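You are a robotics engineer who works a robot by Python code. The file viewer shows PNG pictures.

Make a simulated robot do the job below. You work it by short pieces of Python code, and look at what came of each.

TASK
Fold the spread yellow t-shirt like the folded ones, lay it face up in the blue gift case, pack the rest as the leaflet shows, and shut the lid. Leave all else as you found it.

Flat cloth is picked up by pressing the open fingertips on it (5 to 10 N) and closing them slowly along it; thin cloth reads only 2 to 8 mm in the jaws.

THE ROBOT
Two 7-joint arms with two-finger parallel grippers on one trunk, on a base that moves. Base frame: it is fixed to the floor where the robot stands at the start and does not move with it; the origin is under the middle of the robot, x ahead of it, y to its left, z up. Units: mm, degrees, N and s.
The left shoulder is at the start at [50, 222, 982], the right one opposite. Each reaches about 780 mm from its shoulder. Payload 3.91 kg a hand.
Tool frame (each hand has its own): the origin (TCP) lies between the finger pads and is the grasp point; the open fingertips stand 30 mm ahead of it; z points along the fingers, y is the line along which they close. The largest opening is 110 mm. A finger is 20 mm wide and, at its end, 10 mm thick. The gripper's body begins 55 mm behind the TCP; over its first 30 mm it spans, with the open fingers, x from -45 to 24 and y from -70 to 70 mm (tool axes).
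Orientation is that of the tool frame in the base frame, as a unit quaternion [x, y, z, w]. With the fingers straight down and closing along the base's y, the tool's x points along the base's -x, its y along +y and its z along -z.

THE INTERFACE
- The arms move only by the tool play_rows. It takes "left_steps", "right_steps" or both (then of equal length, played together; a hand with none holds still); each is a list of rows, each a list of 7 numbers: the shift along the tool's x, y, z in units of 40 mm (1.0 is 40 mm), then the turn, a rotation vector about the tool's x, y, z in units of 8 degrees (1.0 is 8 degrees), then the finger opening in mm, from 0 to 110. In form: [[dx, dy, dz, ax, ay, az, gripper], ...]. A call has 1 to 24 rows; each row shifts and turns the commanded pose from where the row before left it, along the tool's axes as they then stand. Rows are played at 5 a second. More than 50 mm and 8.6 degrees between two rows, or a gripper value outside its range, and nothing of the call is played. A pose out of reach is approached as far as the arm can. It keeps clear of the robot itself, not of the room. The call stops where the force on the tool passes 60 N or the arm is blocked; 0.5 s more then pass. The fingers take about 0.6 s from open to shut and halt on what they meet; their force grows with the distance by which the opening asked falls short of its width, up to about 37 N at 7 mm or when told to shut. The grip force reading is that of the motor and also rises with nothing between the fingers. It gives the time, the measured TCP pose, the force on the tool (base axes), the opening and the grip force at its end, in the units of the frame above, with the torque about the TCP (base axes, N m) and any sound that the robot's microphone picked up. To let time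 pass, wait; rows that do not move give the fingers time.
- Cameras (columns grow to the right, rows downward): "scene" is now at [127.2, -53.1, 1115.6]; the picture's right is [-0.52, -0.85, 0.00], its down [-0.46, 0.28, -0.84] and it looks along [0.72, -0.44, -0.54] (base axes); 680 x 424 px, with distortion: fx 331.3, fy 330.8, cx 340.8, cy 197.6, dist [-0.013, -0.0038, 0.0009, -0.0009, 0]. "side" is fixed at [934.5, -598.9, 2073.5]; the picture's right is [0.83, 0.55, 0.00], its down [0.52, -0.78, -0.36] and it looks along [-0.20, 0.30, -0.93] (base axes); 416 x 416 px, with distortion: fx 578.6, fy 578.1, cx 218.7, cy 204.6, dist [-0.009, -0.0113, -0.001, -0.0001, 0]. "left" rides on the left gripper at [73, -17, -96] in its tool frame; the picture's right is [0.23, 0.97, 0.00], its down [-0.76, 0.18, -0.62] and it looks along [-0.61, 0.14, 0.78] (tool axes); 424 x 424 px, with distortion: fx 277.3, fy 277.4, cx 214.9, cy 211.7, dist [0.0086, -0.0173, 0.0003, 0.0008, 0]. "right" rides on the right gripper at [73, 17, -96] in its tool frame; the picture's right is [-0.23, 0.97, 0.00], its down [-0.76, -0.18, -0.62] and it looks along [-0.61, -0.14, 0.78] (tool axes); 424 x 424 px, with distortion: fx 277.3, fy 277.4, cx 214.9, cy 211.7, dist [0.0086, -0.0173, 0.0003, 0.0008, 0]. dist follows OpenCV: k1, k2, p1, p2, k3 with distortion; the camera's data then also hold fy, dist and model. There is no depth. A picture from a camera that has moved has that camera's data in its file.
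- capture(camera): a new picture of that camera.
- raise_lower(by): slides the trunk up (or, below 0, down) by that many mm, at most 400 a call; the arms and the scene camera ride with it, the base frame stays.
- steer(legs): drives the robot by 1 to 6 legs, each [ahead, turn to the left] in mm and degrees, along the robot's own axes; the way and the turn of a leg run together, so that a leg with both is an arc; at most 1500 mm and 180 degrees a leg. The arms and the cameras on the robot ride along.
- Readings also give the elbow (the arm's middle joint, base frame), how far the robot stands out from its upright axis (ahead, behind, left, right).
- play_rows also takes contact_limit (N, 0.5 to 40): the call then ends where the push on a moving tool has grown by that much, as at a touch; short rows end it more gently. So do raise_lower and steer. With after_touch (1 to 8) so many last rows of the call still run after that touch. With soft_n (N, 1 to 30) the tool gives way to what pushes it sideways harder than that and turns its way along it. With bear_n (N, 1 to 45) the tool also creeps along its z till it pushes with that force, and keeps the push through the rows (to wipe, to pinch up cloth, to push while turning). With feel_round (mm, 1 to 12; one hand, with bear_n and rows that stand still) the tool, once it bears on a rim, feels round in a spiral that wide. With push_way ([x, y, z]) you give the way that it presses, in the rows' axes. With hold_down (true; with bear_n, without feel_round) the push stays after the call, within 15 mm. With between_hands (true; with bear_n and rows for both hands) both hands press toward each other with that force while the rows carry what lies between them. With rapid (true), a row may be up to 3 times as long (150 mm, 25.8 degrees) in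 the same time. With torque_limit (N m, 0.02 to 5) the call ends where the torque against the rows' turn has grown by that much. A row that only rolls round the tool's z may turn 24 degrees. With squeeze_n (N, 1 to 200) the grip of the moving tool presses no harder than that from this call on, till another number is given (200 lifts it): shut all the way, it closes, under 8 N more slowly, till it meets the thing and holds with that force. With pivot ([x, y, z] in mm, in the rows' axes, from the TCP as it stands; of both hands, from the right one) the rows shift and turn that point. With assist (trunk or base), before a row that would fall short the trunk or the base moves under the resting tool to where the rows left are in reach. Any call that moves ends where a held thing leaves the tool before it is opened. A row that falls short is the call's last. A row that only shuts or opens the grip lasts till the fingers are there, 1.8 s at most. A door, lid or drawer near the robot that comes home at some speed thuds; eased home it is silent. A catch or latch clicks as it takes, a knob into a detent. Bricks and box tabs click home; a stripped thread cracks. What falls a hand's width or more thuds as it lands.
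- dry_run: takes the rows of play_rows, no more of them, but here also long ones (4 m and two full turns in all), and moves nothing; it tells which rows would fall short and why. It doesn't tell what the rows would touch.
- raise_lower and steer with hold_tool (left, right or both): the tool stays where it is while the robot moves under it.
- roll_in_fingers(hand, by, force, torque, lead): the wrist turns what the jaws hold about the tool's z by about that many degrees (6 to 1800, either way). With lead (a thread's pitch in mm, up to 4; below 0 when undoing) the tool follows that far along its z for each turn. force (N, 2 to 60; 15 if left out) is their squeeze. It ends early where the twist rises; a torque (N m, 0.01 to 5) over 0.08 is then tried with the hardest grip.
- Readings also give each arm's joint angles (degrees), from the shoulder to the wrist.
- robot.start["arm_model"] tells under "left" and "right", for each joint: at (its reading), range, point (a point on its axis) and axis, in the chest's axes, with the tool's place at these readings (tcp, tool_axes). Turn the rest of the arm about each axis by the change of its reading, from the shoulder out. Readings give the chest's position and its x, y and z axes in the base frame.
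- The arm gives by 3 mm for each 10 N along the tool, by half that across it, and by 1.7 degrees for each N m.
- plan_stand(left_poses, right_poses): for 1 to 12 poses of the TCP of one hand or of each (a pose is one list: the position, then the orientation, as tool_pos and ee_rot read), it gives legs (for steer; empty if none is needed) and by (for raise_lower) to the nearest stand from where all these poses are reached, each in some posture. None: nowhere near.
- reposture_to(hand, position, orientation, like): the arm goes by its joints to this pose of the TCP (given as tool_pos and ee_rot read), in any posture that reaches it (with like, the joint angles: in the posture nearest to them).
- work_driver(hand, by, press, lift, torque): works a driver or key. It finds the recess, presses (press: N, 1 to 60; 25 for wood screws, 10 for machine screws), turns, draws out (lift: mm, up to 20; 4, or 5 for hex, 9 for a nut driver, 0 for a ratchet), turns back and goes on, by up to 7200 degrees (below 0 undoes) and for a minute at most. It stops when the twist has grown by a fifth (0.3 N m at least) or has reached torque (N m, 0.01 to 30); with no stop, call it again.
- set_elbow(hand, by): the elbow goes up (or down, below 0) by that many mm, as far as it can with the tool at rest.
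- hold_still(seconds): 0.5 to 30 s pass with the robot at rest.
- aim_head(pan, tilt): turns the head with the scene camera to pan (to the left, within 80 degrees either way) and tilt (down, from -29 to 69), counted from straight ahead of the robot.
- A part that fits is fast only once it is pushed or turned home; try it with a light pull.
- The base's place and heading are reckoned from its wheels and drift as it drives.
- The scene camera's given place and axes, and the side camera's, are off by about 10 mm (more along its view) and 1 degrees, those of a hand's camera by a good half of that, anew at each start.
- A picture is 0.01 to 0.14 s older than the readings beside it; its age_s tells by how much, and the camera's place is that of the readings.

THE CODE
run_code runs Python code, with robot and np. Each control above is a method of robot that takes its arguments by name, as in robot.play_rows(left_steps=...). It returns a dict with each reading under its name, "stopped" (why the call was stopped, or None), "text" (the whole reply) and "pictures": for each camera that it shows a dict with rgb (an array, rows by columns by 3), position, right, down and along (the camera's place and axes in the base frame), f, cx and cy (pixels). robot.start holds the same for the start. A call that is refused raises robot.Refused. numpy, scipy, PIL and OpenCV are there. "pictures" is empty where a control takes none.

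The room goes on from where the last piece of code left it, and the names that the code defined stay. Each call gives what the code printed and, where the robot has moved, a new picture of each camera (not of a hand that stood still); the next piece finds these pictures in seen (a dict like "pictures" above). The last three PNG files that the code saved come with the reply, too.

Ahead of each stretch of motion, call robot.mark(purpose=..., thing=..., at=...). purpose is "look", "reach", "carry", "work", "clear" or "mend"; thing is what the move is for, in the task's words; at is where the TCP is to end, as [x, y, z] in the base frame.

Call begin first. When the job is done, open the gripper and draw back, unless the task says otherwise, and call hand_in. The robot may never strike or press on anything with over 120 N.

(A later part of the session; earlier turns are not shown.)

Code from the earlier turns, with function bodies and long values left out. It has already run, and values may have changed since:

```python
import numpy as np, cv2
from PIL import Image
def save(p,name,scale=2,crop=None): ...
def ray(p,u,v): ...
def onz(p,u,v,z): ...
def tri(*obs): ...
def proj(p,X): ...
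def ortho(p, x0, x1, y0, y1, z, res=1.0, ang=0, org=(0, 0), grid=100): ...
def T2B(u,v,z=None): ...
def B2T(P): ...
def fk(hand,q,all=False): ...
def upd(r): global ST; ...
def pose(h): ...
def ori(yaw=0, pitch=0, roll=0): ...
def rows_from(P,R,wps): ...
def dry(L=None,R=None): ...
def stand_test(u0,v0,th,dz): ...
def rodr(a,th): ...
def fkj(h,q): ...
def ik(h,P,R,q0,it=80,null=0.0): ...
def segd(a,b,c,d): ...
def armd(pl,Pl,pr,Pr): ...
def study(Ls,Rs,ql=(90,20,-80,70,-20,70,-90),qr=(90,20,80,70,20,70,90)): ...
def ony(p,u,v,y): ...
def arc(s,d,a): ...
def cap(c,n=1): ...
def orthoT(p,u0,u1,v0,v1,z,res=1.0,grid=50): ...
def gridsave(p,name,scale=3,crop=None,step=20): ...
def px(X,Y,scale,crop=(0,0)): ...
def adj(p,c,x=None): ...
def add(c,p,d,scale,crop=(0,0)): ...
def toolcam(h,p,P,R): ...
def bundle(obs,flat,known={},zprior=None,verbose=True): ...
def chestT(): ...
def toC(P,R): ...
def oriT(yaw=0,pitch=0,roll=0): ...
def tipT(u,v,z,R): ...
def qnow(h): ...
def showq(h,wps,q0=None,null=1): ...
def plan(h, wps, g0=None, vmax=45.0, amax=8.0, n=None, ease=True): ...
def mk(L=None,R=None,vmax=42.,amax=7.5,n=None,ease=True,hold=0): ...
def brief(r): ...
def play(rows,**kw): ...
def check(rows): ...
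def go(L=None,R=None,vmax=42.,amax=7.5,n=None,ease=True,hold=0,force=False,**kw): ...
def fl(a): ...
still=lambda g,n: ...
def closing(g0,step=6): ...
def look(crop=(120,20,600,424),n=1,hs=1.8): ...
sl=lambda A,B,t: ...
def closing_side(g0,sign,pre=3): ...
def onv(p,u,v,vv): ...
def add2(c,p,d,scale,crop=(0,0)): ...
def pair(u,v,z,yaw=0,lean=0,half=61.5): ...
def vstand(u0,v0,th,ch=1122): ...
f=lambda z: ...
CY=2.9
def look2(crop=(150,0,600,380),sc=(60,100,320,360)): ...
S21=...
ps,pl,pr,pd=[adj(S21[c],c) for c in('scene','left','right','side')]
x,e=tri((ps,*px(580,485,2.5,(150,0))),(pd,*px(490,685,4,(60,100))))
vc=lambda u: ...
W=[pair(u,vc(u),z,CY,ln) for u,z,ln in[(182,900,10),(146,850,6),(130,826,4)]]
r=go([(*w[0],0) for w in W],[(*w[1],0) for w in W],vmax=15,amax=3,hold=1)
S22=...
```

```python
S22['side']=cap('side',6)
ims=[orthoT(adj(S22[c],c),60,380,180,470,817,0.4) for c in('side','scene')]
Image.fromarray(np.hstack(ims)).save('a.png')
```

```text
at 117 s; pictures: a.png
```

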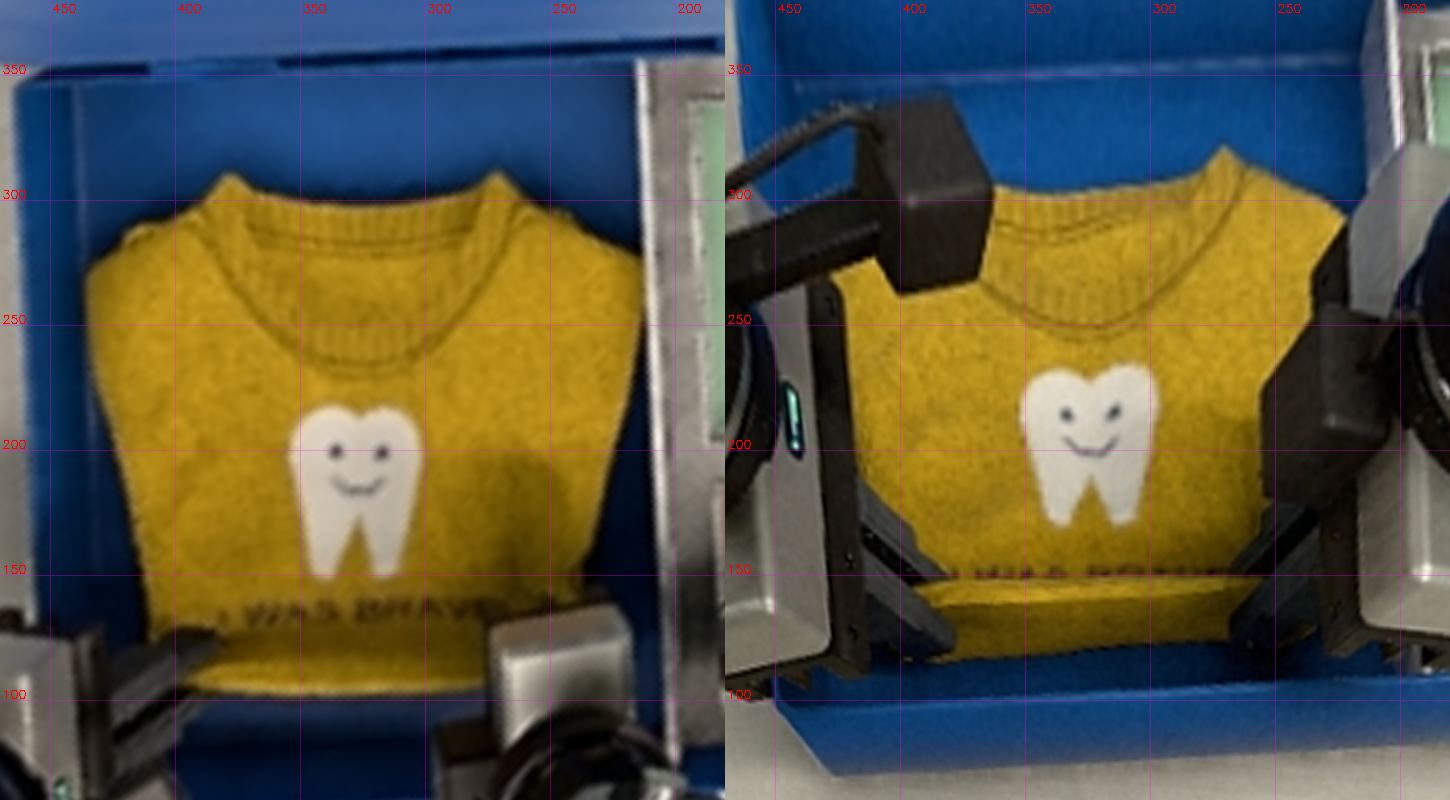

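```python
robot.mark(purpose="clear", thing="folded yellow t-shirt", at=fl(pair(135,322,900,CY,4)[1][0]))
W=[(pair(132,vc(132),828,CY,4),20),(pair(135,vc(135),838,CY,4),32),(pair(135,vc(135),885,CY,4),36)]
r=go([(*w[0],g) for w,g in W],[(*w[1],g) for w,g in W],n=7)
robot.mark(purpose="mend", thing="folded yellow t-shirt, spread shoulders", at=fl(tipT(287,326,815,oriT(CY,15))))
Rc1=oriT(CY,15);Rl1=oriT(130,0)
r=go([(tipT(130,470,925,oriT(100,-12)),oriT(100,-12),36),(tipT(120,640,950,Rl1),Rl1,40)],[(tipT(170,270,915,oriT(65,18)),oriT(65,18),44),(tipT(270,322,890,Rc1),Rc1,52)],vmax=35)
S23=look2()
ims=[orthoT(adj(S23[c],c),60,380,180,470,817,0.4) for c in('side','scene')]
Image.fromarray(np.hstack(ims)).save('c.png')
```

```text
dry: every row is in reach
t 118.8 stopped: None
  left tipT [132.4 383.6 884.6] F [-1.0, -0.4, 0.4] w 35.4 gf 0.1 q [109.0, 52.0, -118.0, 136.0, -97.0, 53.0, 5.0]
  right tipT [138.2 259.3 884.8] F [1.0, 1.0, 0.6] w 35.4 gf 0.0 q [72.0, 34.0, -77.0, 118.0, 82.0, -79.0, -20.0]
   ["left joints allow a turn about the tool's z of: [180.0, -170.0]", "right joints allow a turn about the tool's z of: [190.0, -150.0]"]
dry: every row is in reach
t 122.2 stopped: None
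  left tipT [120.1 640.3 950.3] F [1.3, 0.1, 0.6] w 38.4 gf 0.0 q [126.0, 95.0, -113.0, 133.0, -83.0, 102.0, -2.0]
  right tipT [271.  321.8 888.4] F [-0.3, 0.6, -0.8] w 51.3 gf 0.1 q [79.0, 4.0, -80.0, 83.0, 65.0, -91.0, 66.0]
   ["left joints allow a turn about the tool's z of: [170.0, -170.0]", "right joints allow a turn about the tool's z of: [130.0, -240.0]"]
at 122 s; pictures: scene, right, left, side, a.png, b.png, c.png
```

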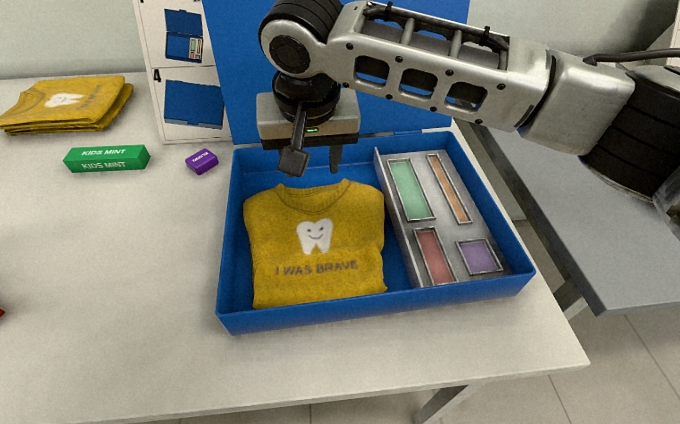

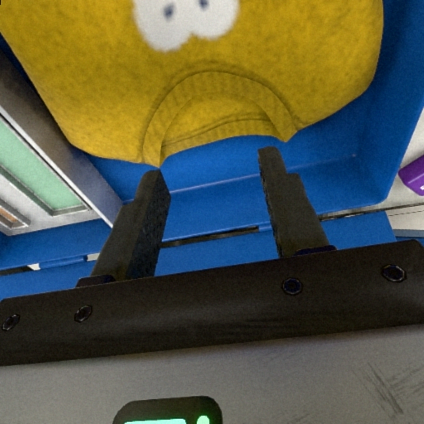

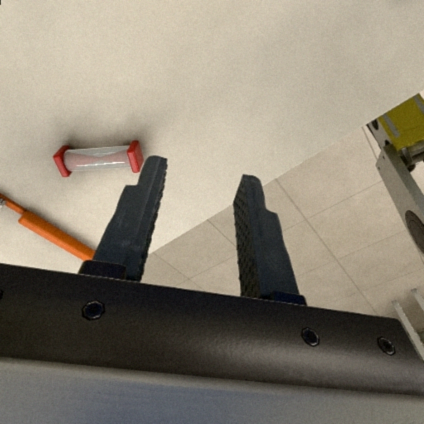

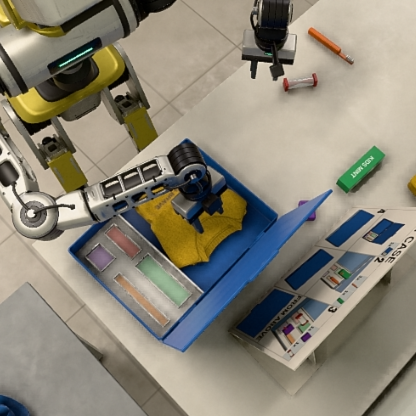

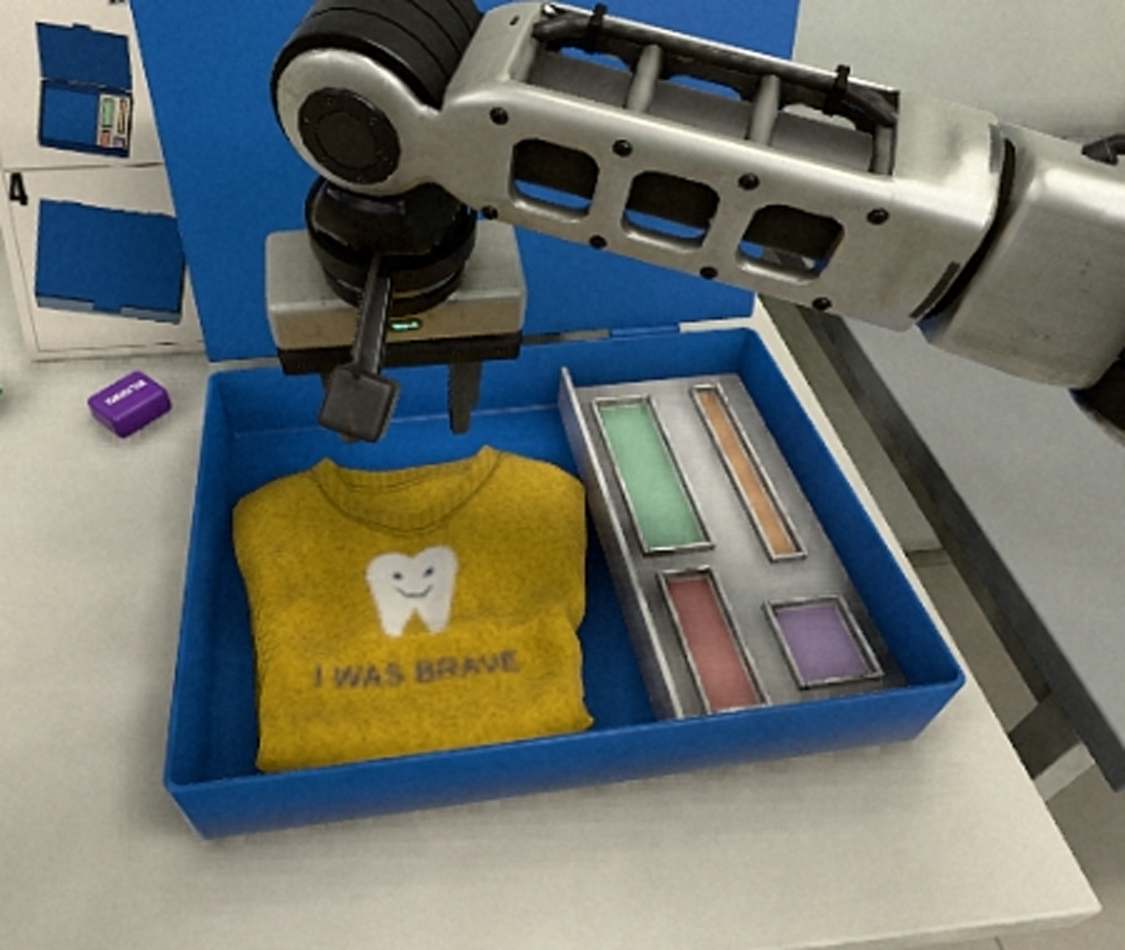

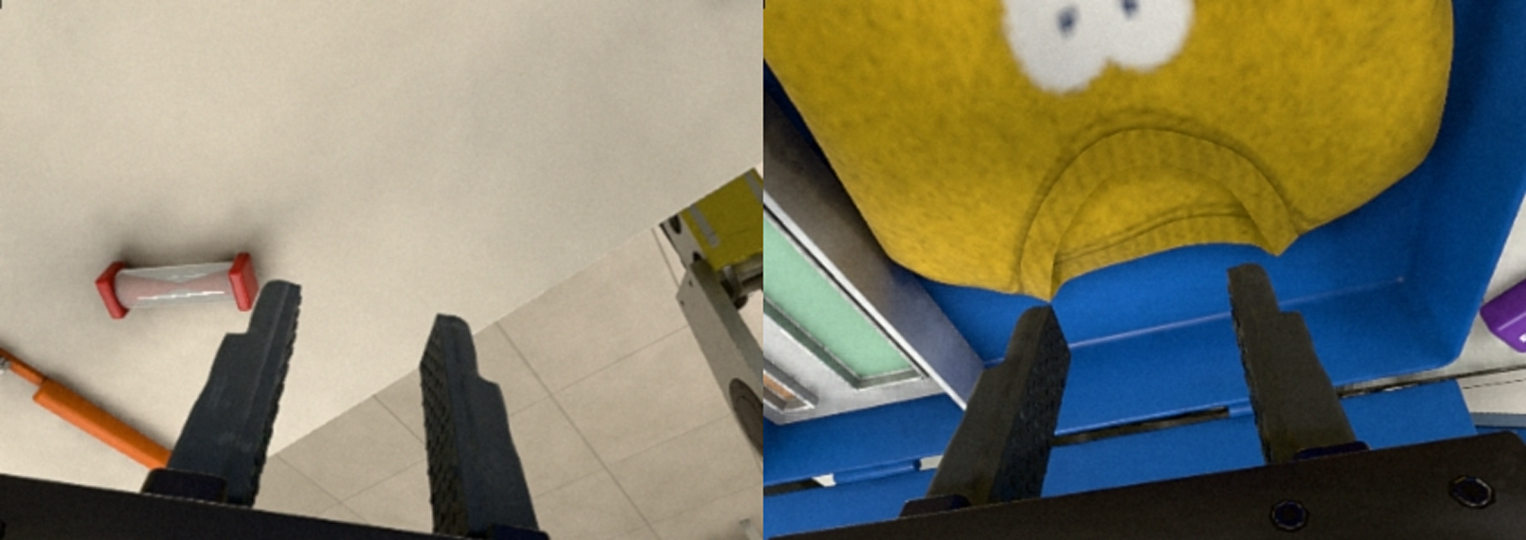

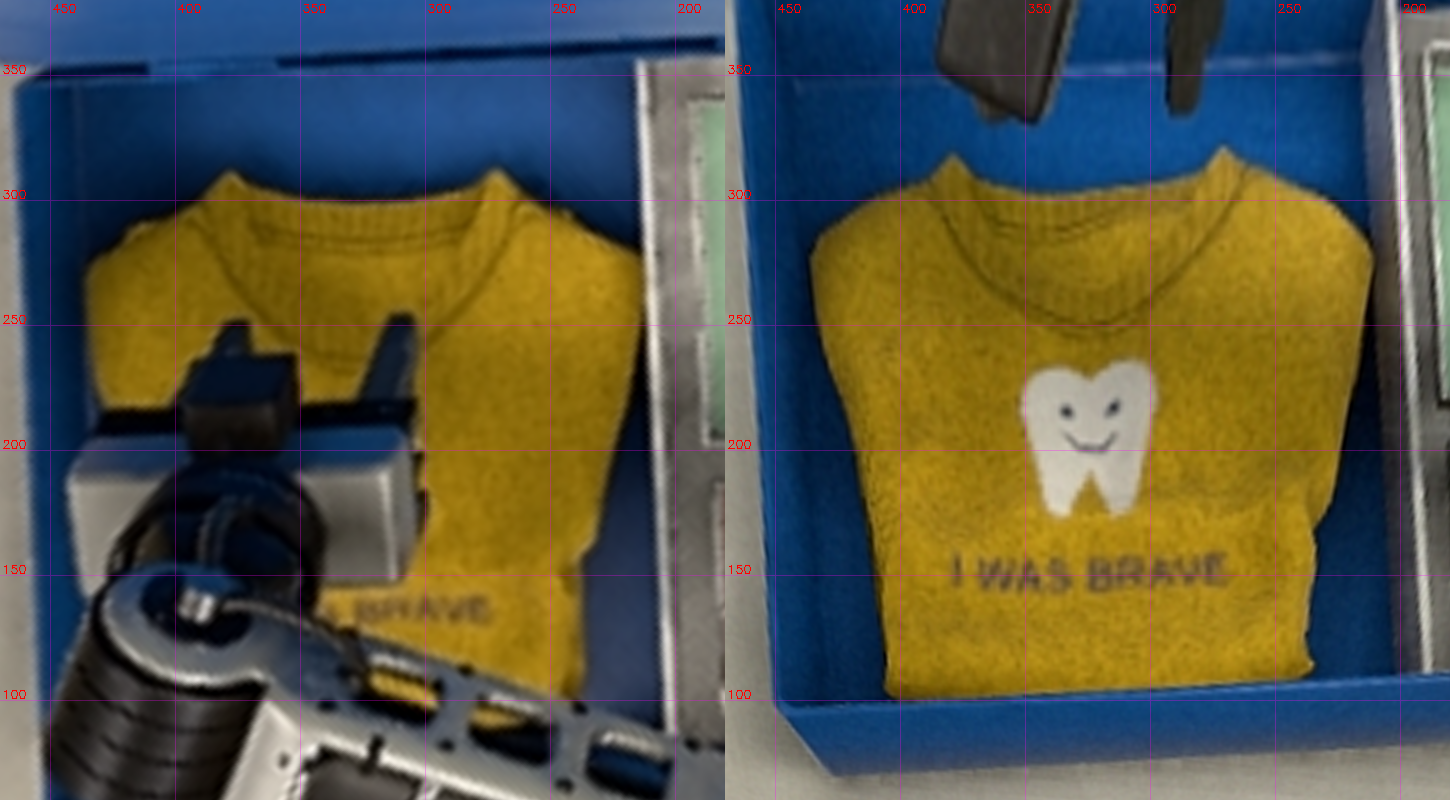

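```python
ps,pl,pr,pd=[adj(S23[c],c) for c in('scene','left','right','side')]
def sidepx(u,v): return proj(pd,T2B(u,v,817))[0]
def scenepx(u,v): return proj(ps,T2B(u,v,817))[0]
for n,(a,b,c_) in dict(neckL=((319.5,379),(312,378),(1281-763,257)),neckR=((322,271),(312.5,271),(1050-763,303)),eyeL=((215.5,333.5),None,(1131-763,5)),eyeR=((217,315),None,(1067-763,19))).items():
    ob=[(ps,*scenepx(*a)),(pr,*px(*c_,1.8))]
    print(n,B2T(tri(*ob)[0]),tri(*ob)[1], B2T(tri(*ob,(pd,*sidepx(*b)))[0]) if b else '')
S23['side']=cap('side',10)
save(S23['side'],'a.png',14,(170,190,260,275))
Image.fromarray(orthoT(pr,180,370,190,460,818,0.3,10*5)).save('b.png')
```

```text
neckL [318.5 378.8 818.1] [0.0, 0.0] [313.4 377.3 823.3]
neckR [319.1 271.2 820.5] [0.5, 0.5] [314.8 271.3 824.5]
eyeL [212.8 332.8 820.7] [0.5, 0.5] 
eyeR [211.3 314.4 825. ] [0.6, 0.6]
at 122 s; pictures: a.png, b.png
```

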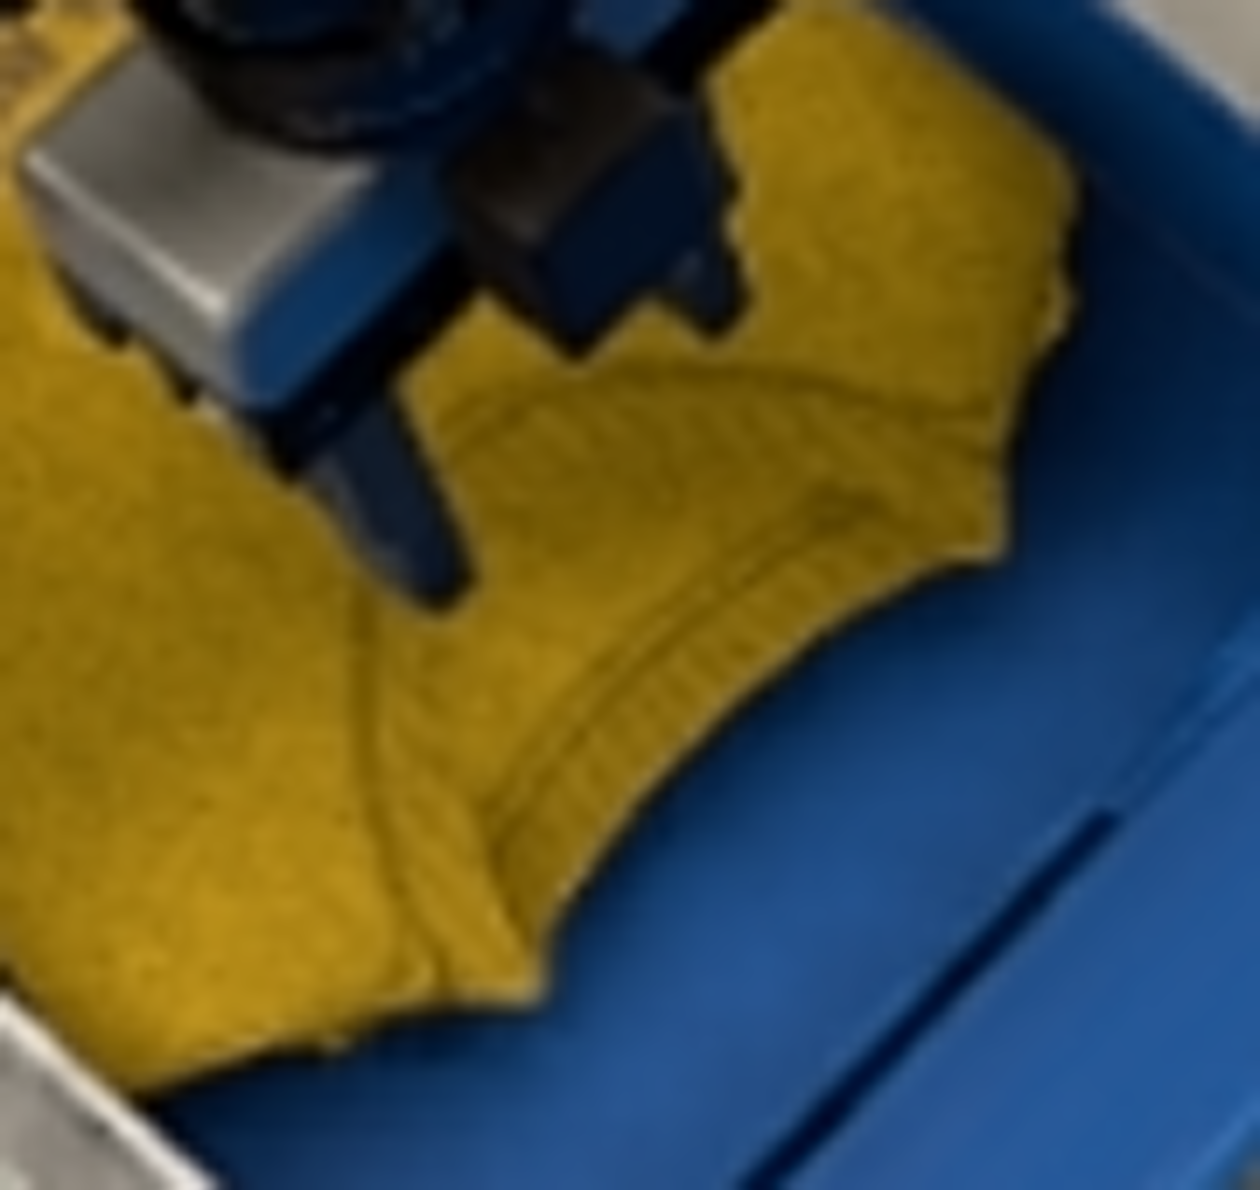

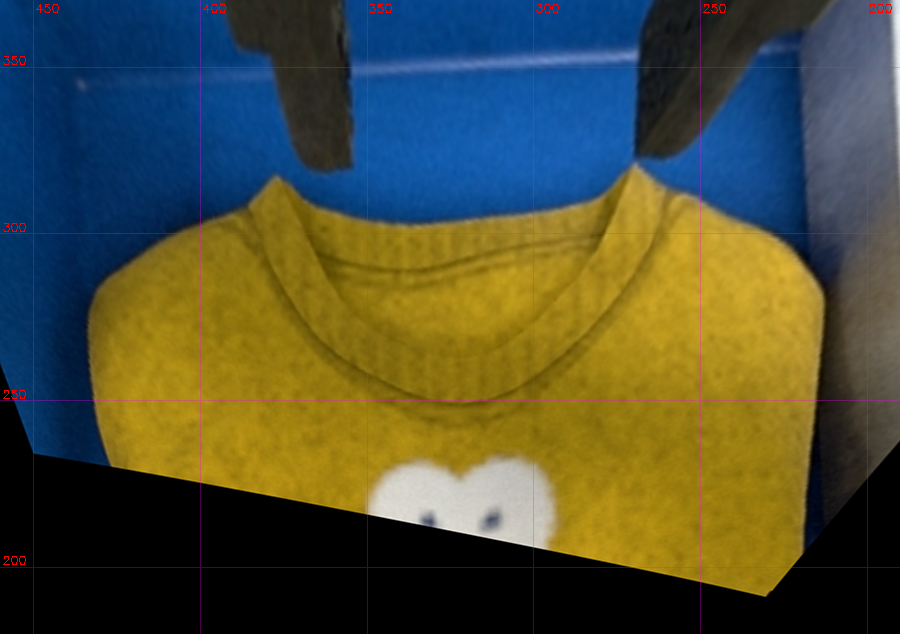

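```python
Rc2=oriT(CY,6)
go(None,[(tipT(278,325,845,Rc2),Rc2,52),(tipT(279,325,816,Rc2),Rc2,52)],vmax=20)
cl=still(52,3)+[[0,0,0,0,0,0,float(g)] for g in (46,40,34,28,22,0,0)]
r=play(dict(right_steps=cl),bear_n=8)
S24=look2()
```

```text
dry: every row is in reach
t 123.7 stopped: None
  left tipT [120.2 639.8 950.5] F [1.1, -0.6, 1.3] w 38.4 gf 0.0 q [126.0, 95.0, -113.0, 133.0, -83.0, 102.0, -2.0]
  right tipT [278.4 325.4 816.9] F [0.4, 0.0, 1.9] w 51.3 gf 0.0 q [73.0, -2.0, -82.0, 67.0, 66.0, -88.0, 56.0]
   ["right joints allow a turn about the tool's z of: [120.0, -230.0]"]
t 126.8 stopped: None
  left tipT [119.8 639.8 950.6] F [1.1, -0.6, 1.3] w 38.4 gf 0.0 q [126.0, 95.0, -113.0, 133.0, -83.0, 102.0, -2.0]
  right tipT [279.3 325.  811.7] F [-0.5, -1.7, 7.7] w 4.2 gf 36.8 q [73.0, -2.0, -82.0, 66.0, 66.0, -87.0, 56.0]
   ["right joints allow a turn about the tool's z of: [140.0, -230.0]"]
at 127 s; pictures: scene, right, side, a.png, b.png, c.png
```

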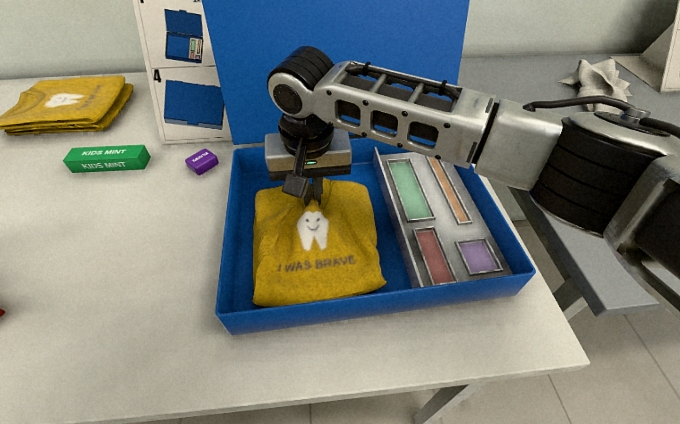

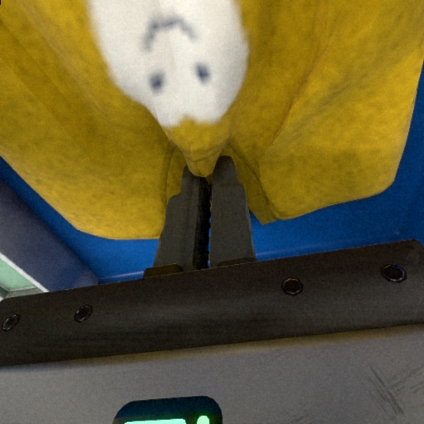

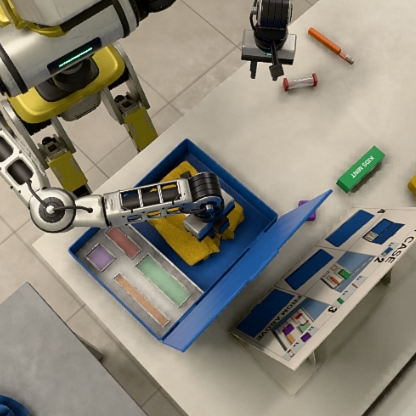

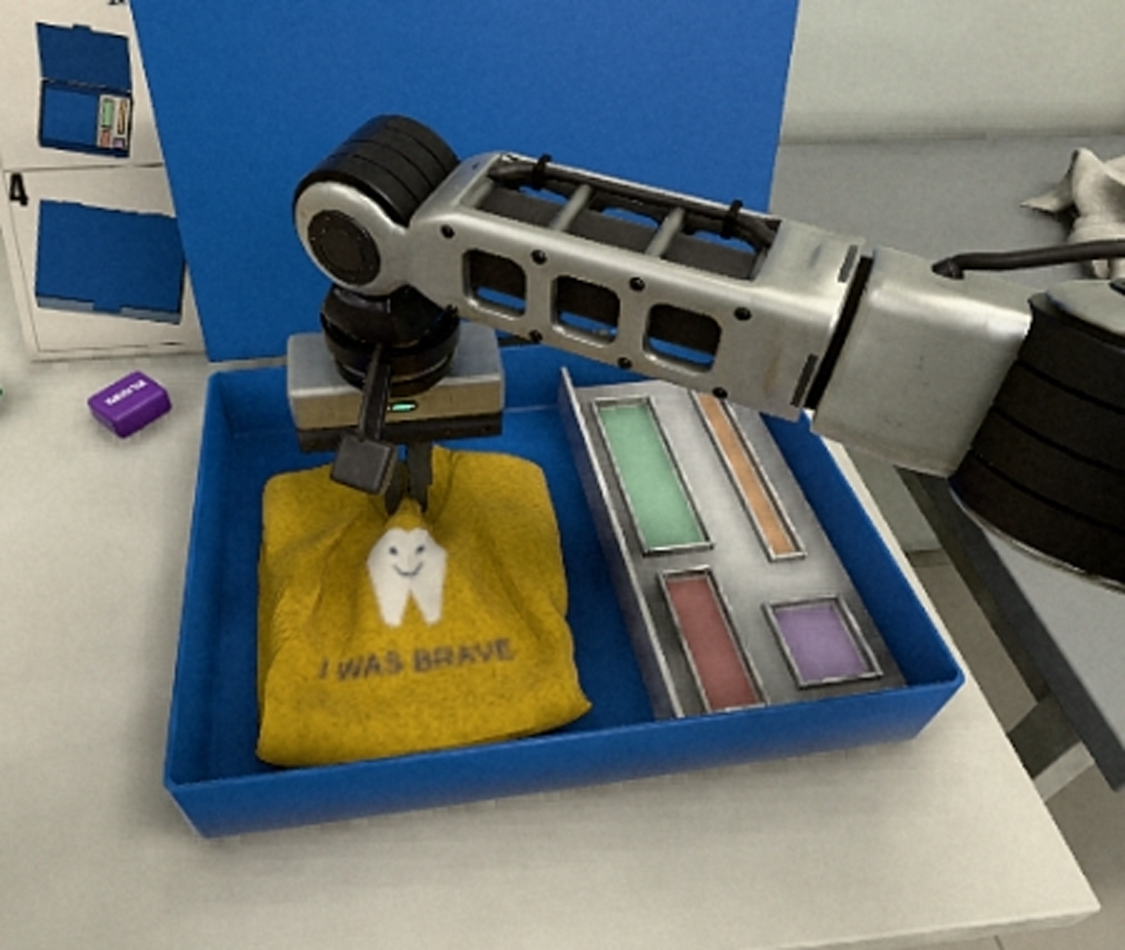

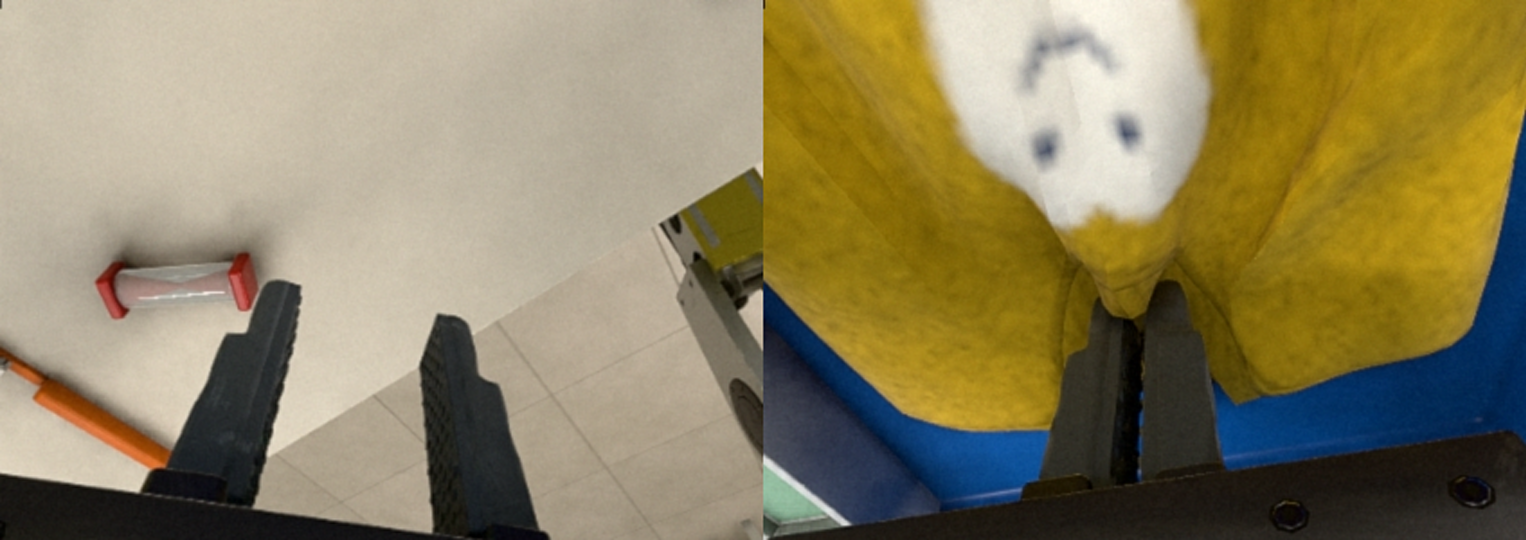

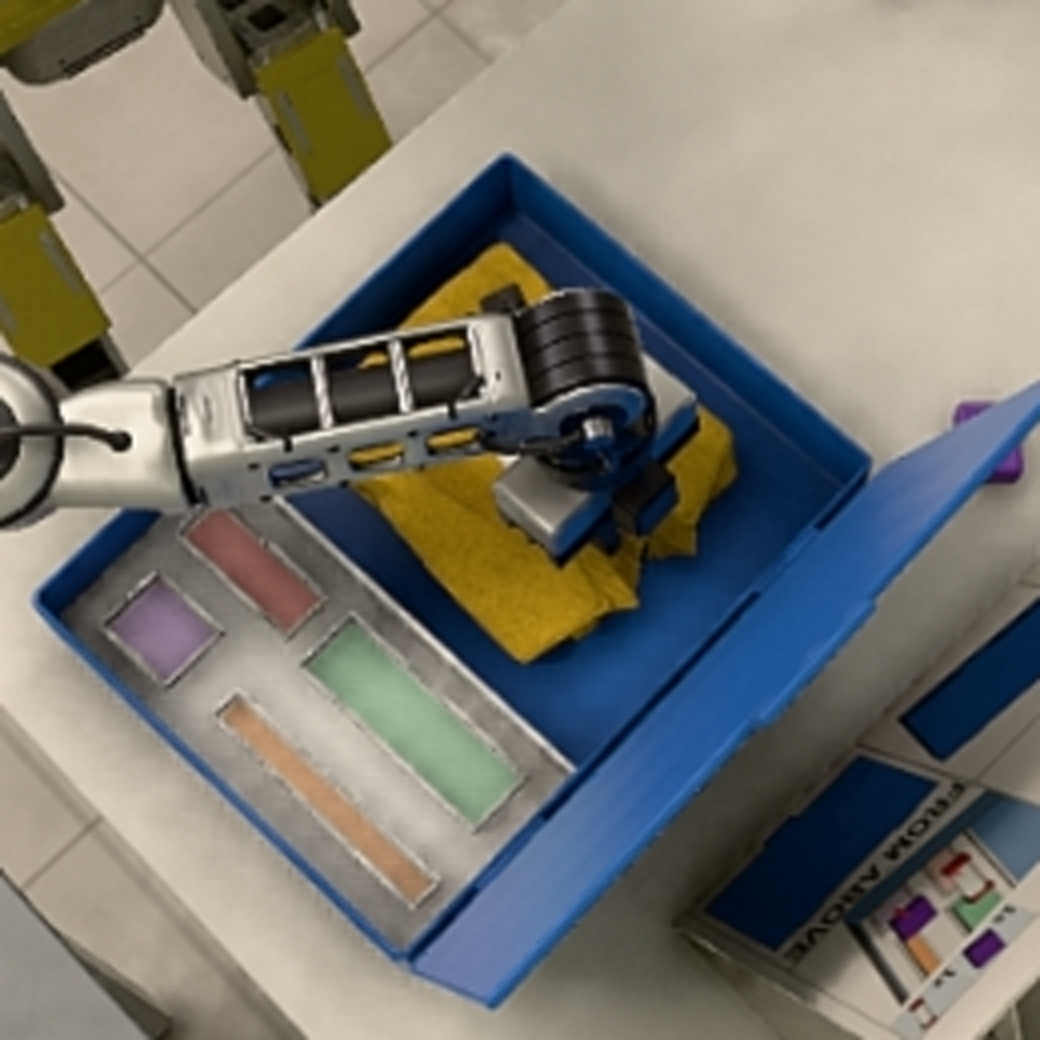

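```python
Rc3=oriT(CY,14)
go(None,[(tipT(278,325,830,Rc2),Rc2,0),(tipT(262,324,880,Rc3),Rc3,0)],vmax=14,hold=2)
S25=look2()
save(cap('side',6),'b.png',10,(150,160,270,280))
```

```text
dry: every row is in reach
t 128.7 stopped: None
  left tipT [120.3 639.9 950.4] F [2.3, -1.6, 0.4] w 38.4 gf 0.0 q [126.0, 95.0, -113.0, 133.0, -83.0, 102.0, -2.0]
  right tipT [261.9 323.7 876. ] F [-0.6, 0.4, -0.2] w 4.2 gf 36.6 q [77.0, 3.0, -80.0, 84.0, 63.0, -92.0, 66.0]
   ["right joints allow a turn about the tool's z of: [130.0, -240.0]"]
at 129 s; pictures: scene, right, side, a.png, c.png, b.png
```

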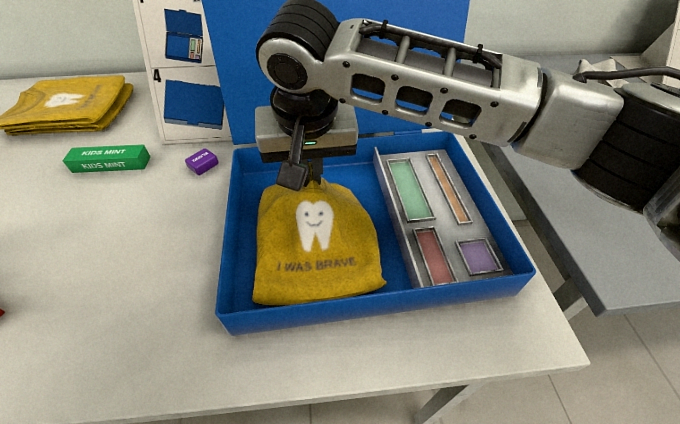

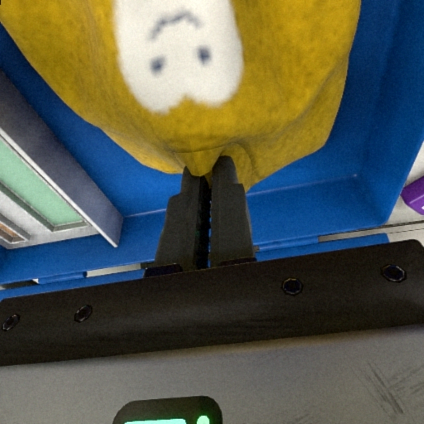

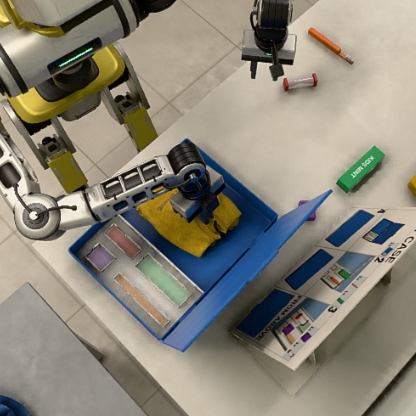

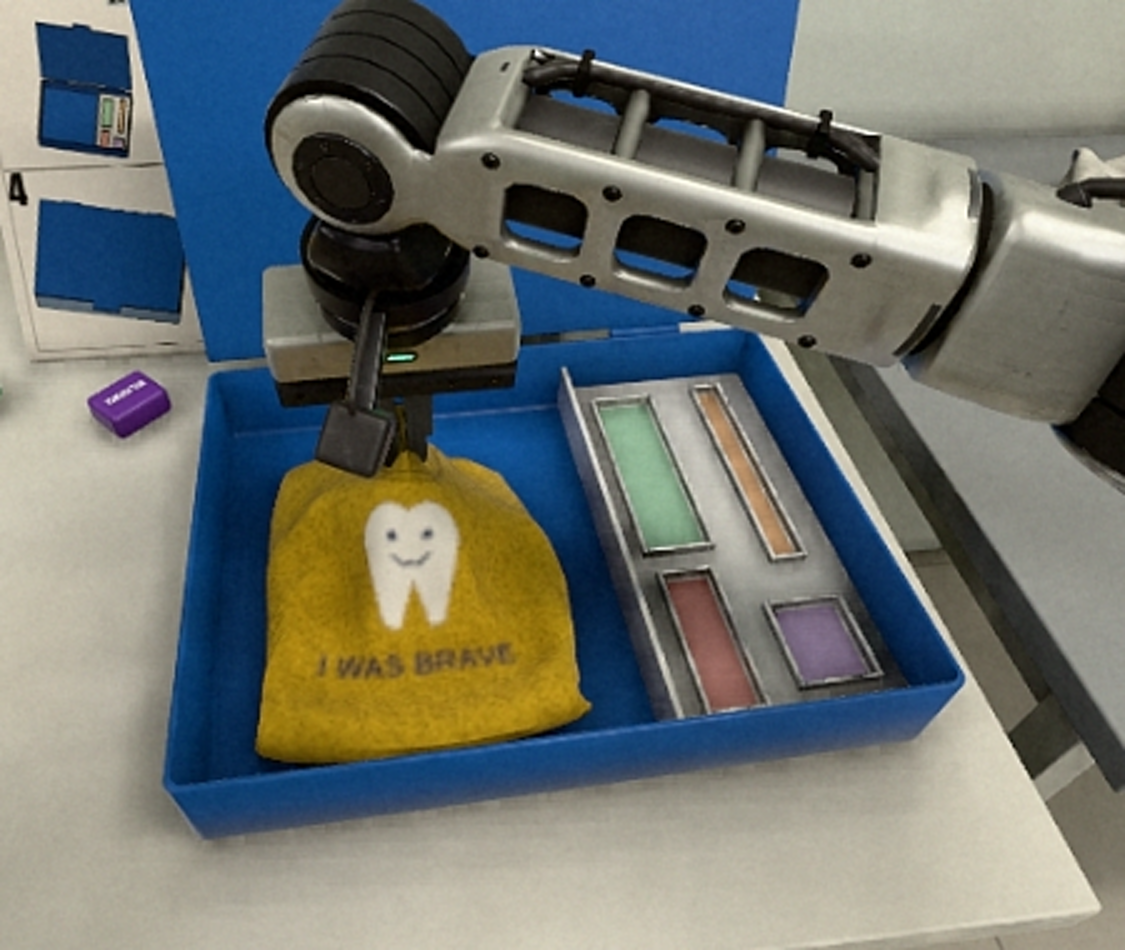

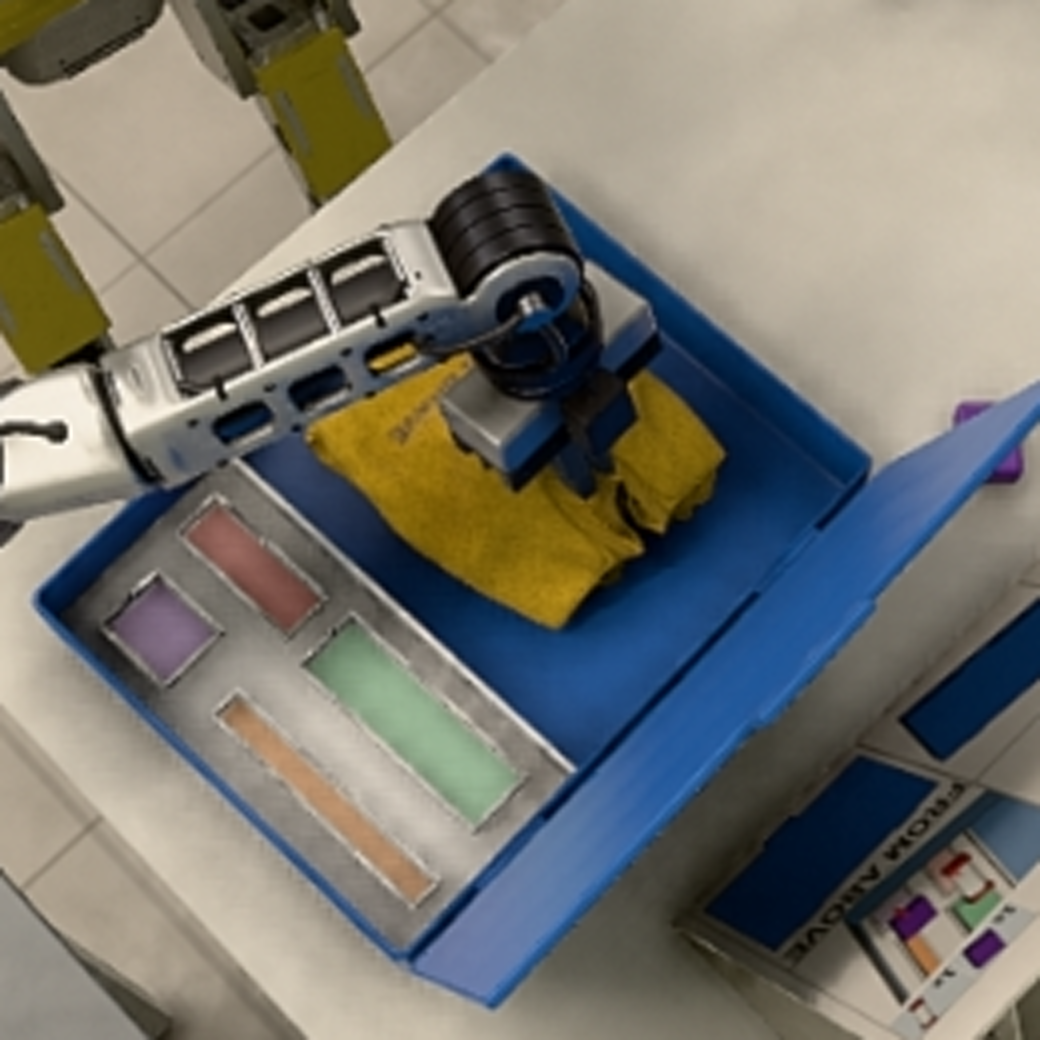

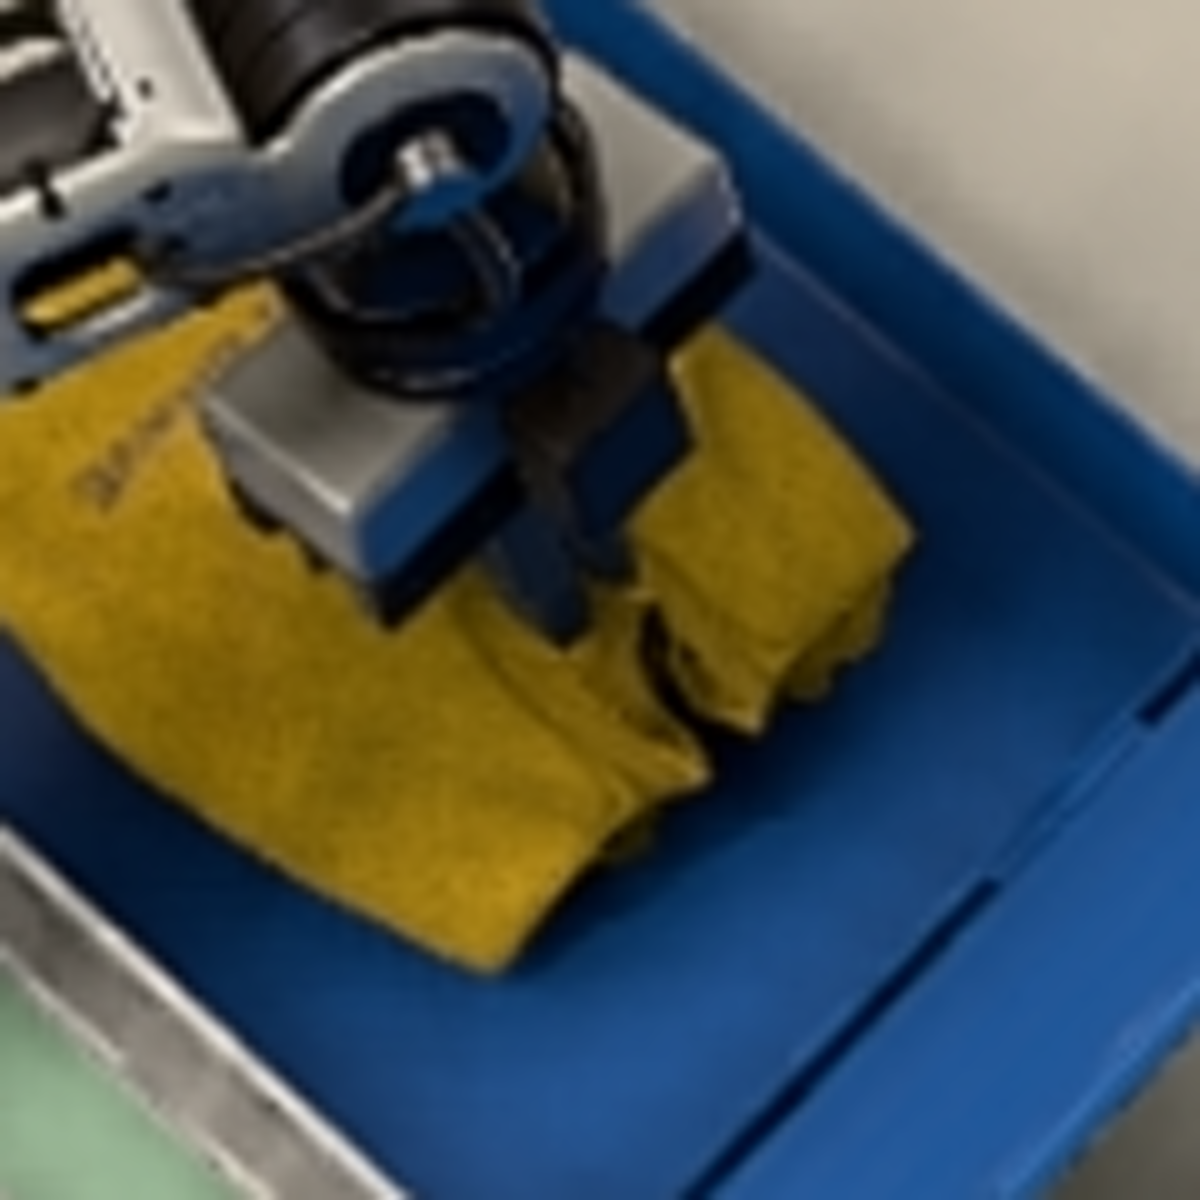

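```python
Rc4=oriT(CY,28);Rc5=oriT(CY,38)
go(None,[(tipT(228,323,930,Rc4),Rc4,0),(tipT(172,321,972,Rc5),Rc5,0)],vmax=16,amax=4,hold=3)
S26=look2()
save(cap('side',6),'c.png',8,(130,130,270,280))
```

```text
dry: every row is in reach
t 131.6 stopped: None
  left tipT [120.3 639.8 950.5] F [1.9, -0.2, -0.7] w 38.4 gf 0.0 q [126.0, 95.0, -113.0, 133.0, -83.0, 102.0, -2.0]
  right tipT [171.6 321.  972.2] F [0.6, -0.6, -1.9] w 4.2 gf 37.0 q [90.0, 9.0, -84.0, 123.0, 55.0, -102.0, 97.0]
   ["right joints allow a turn about the tool's z of: [80.0, -290.0]"]
at 132 s; pictures: scene, right, side, a.png, b.png, c.png
```

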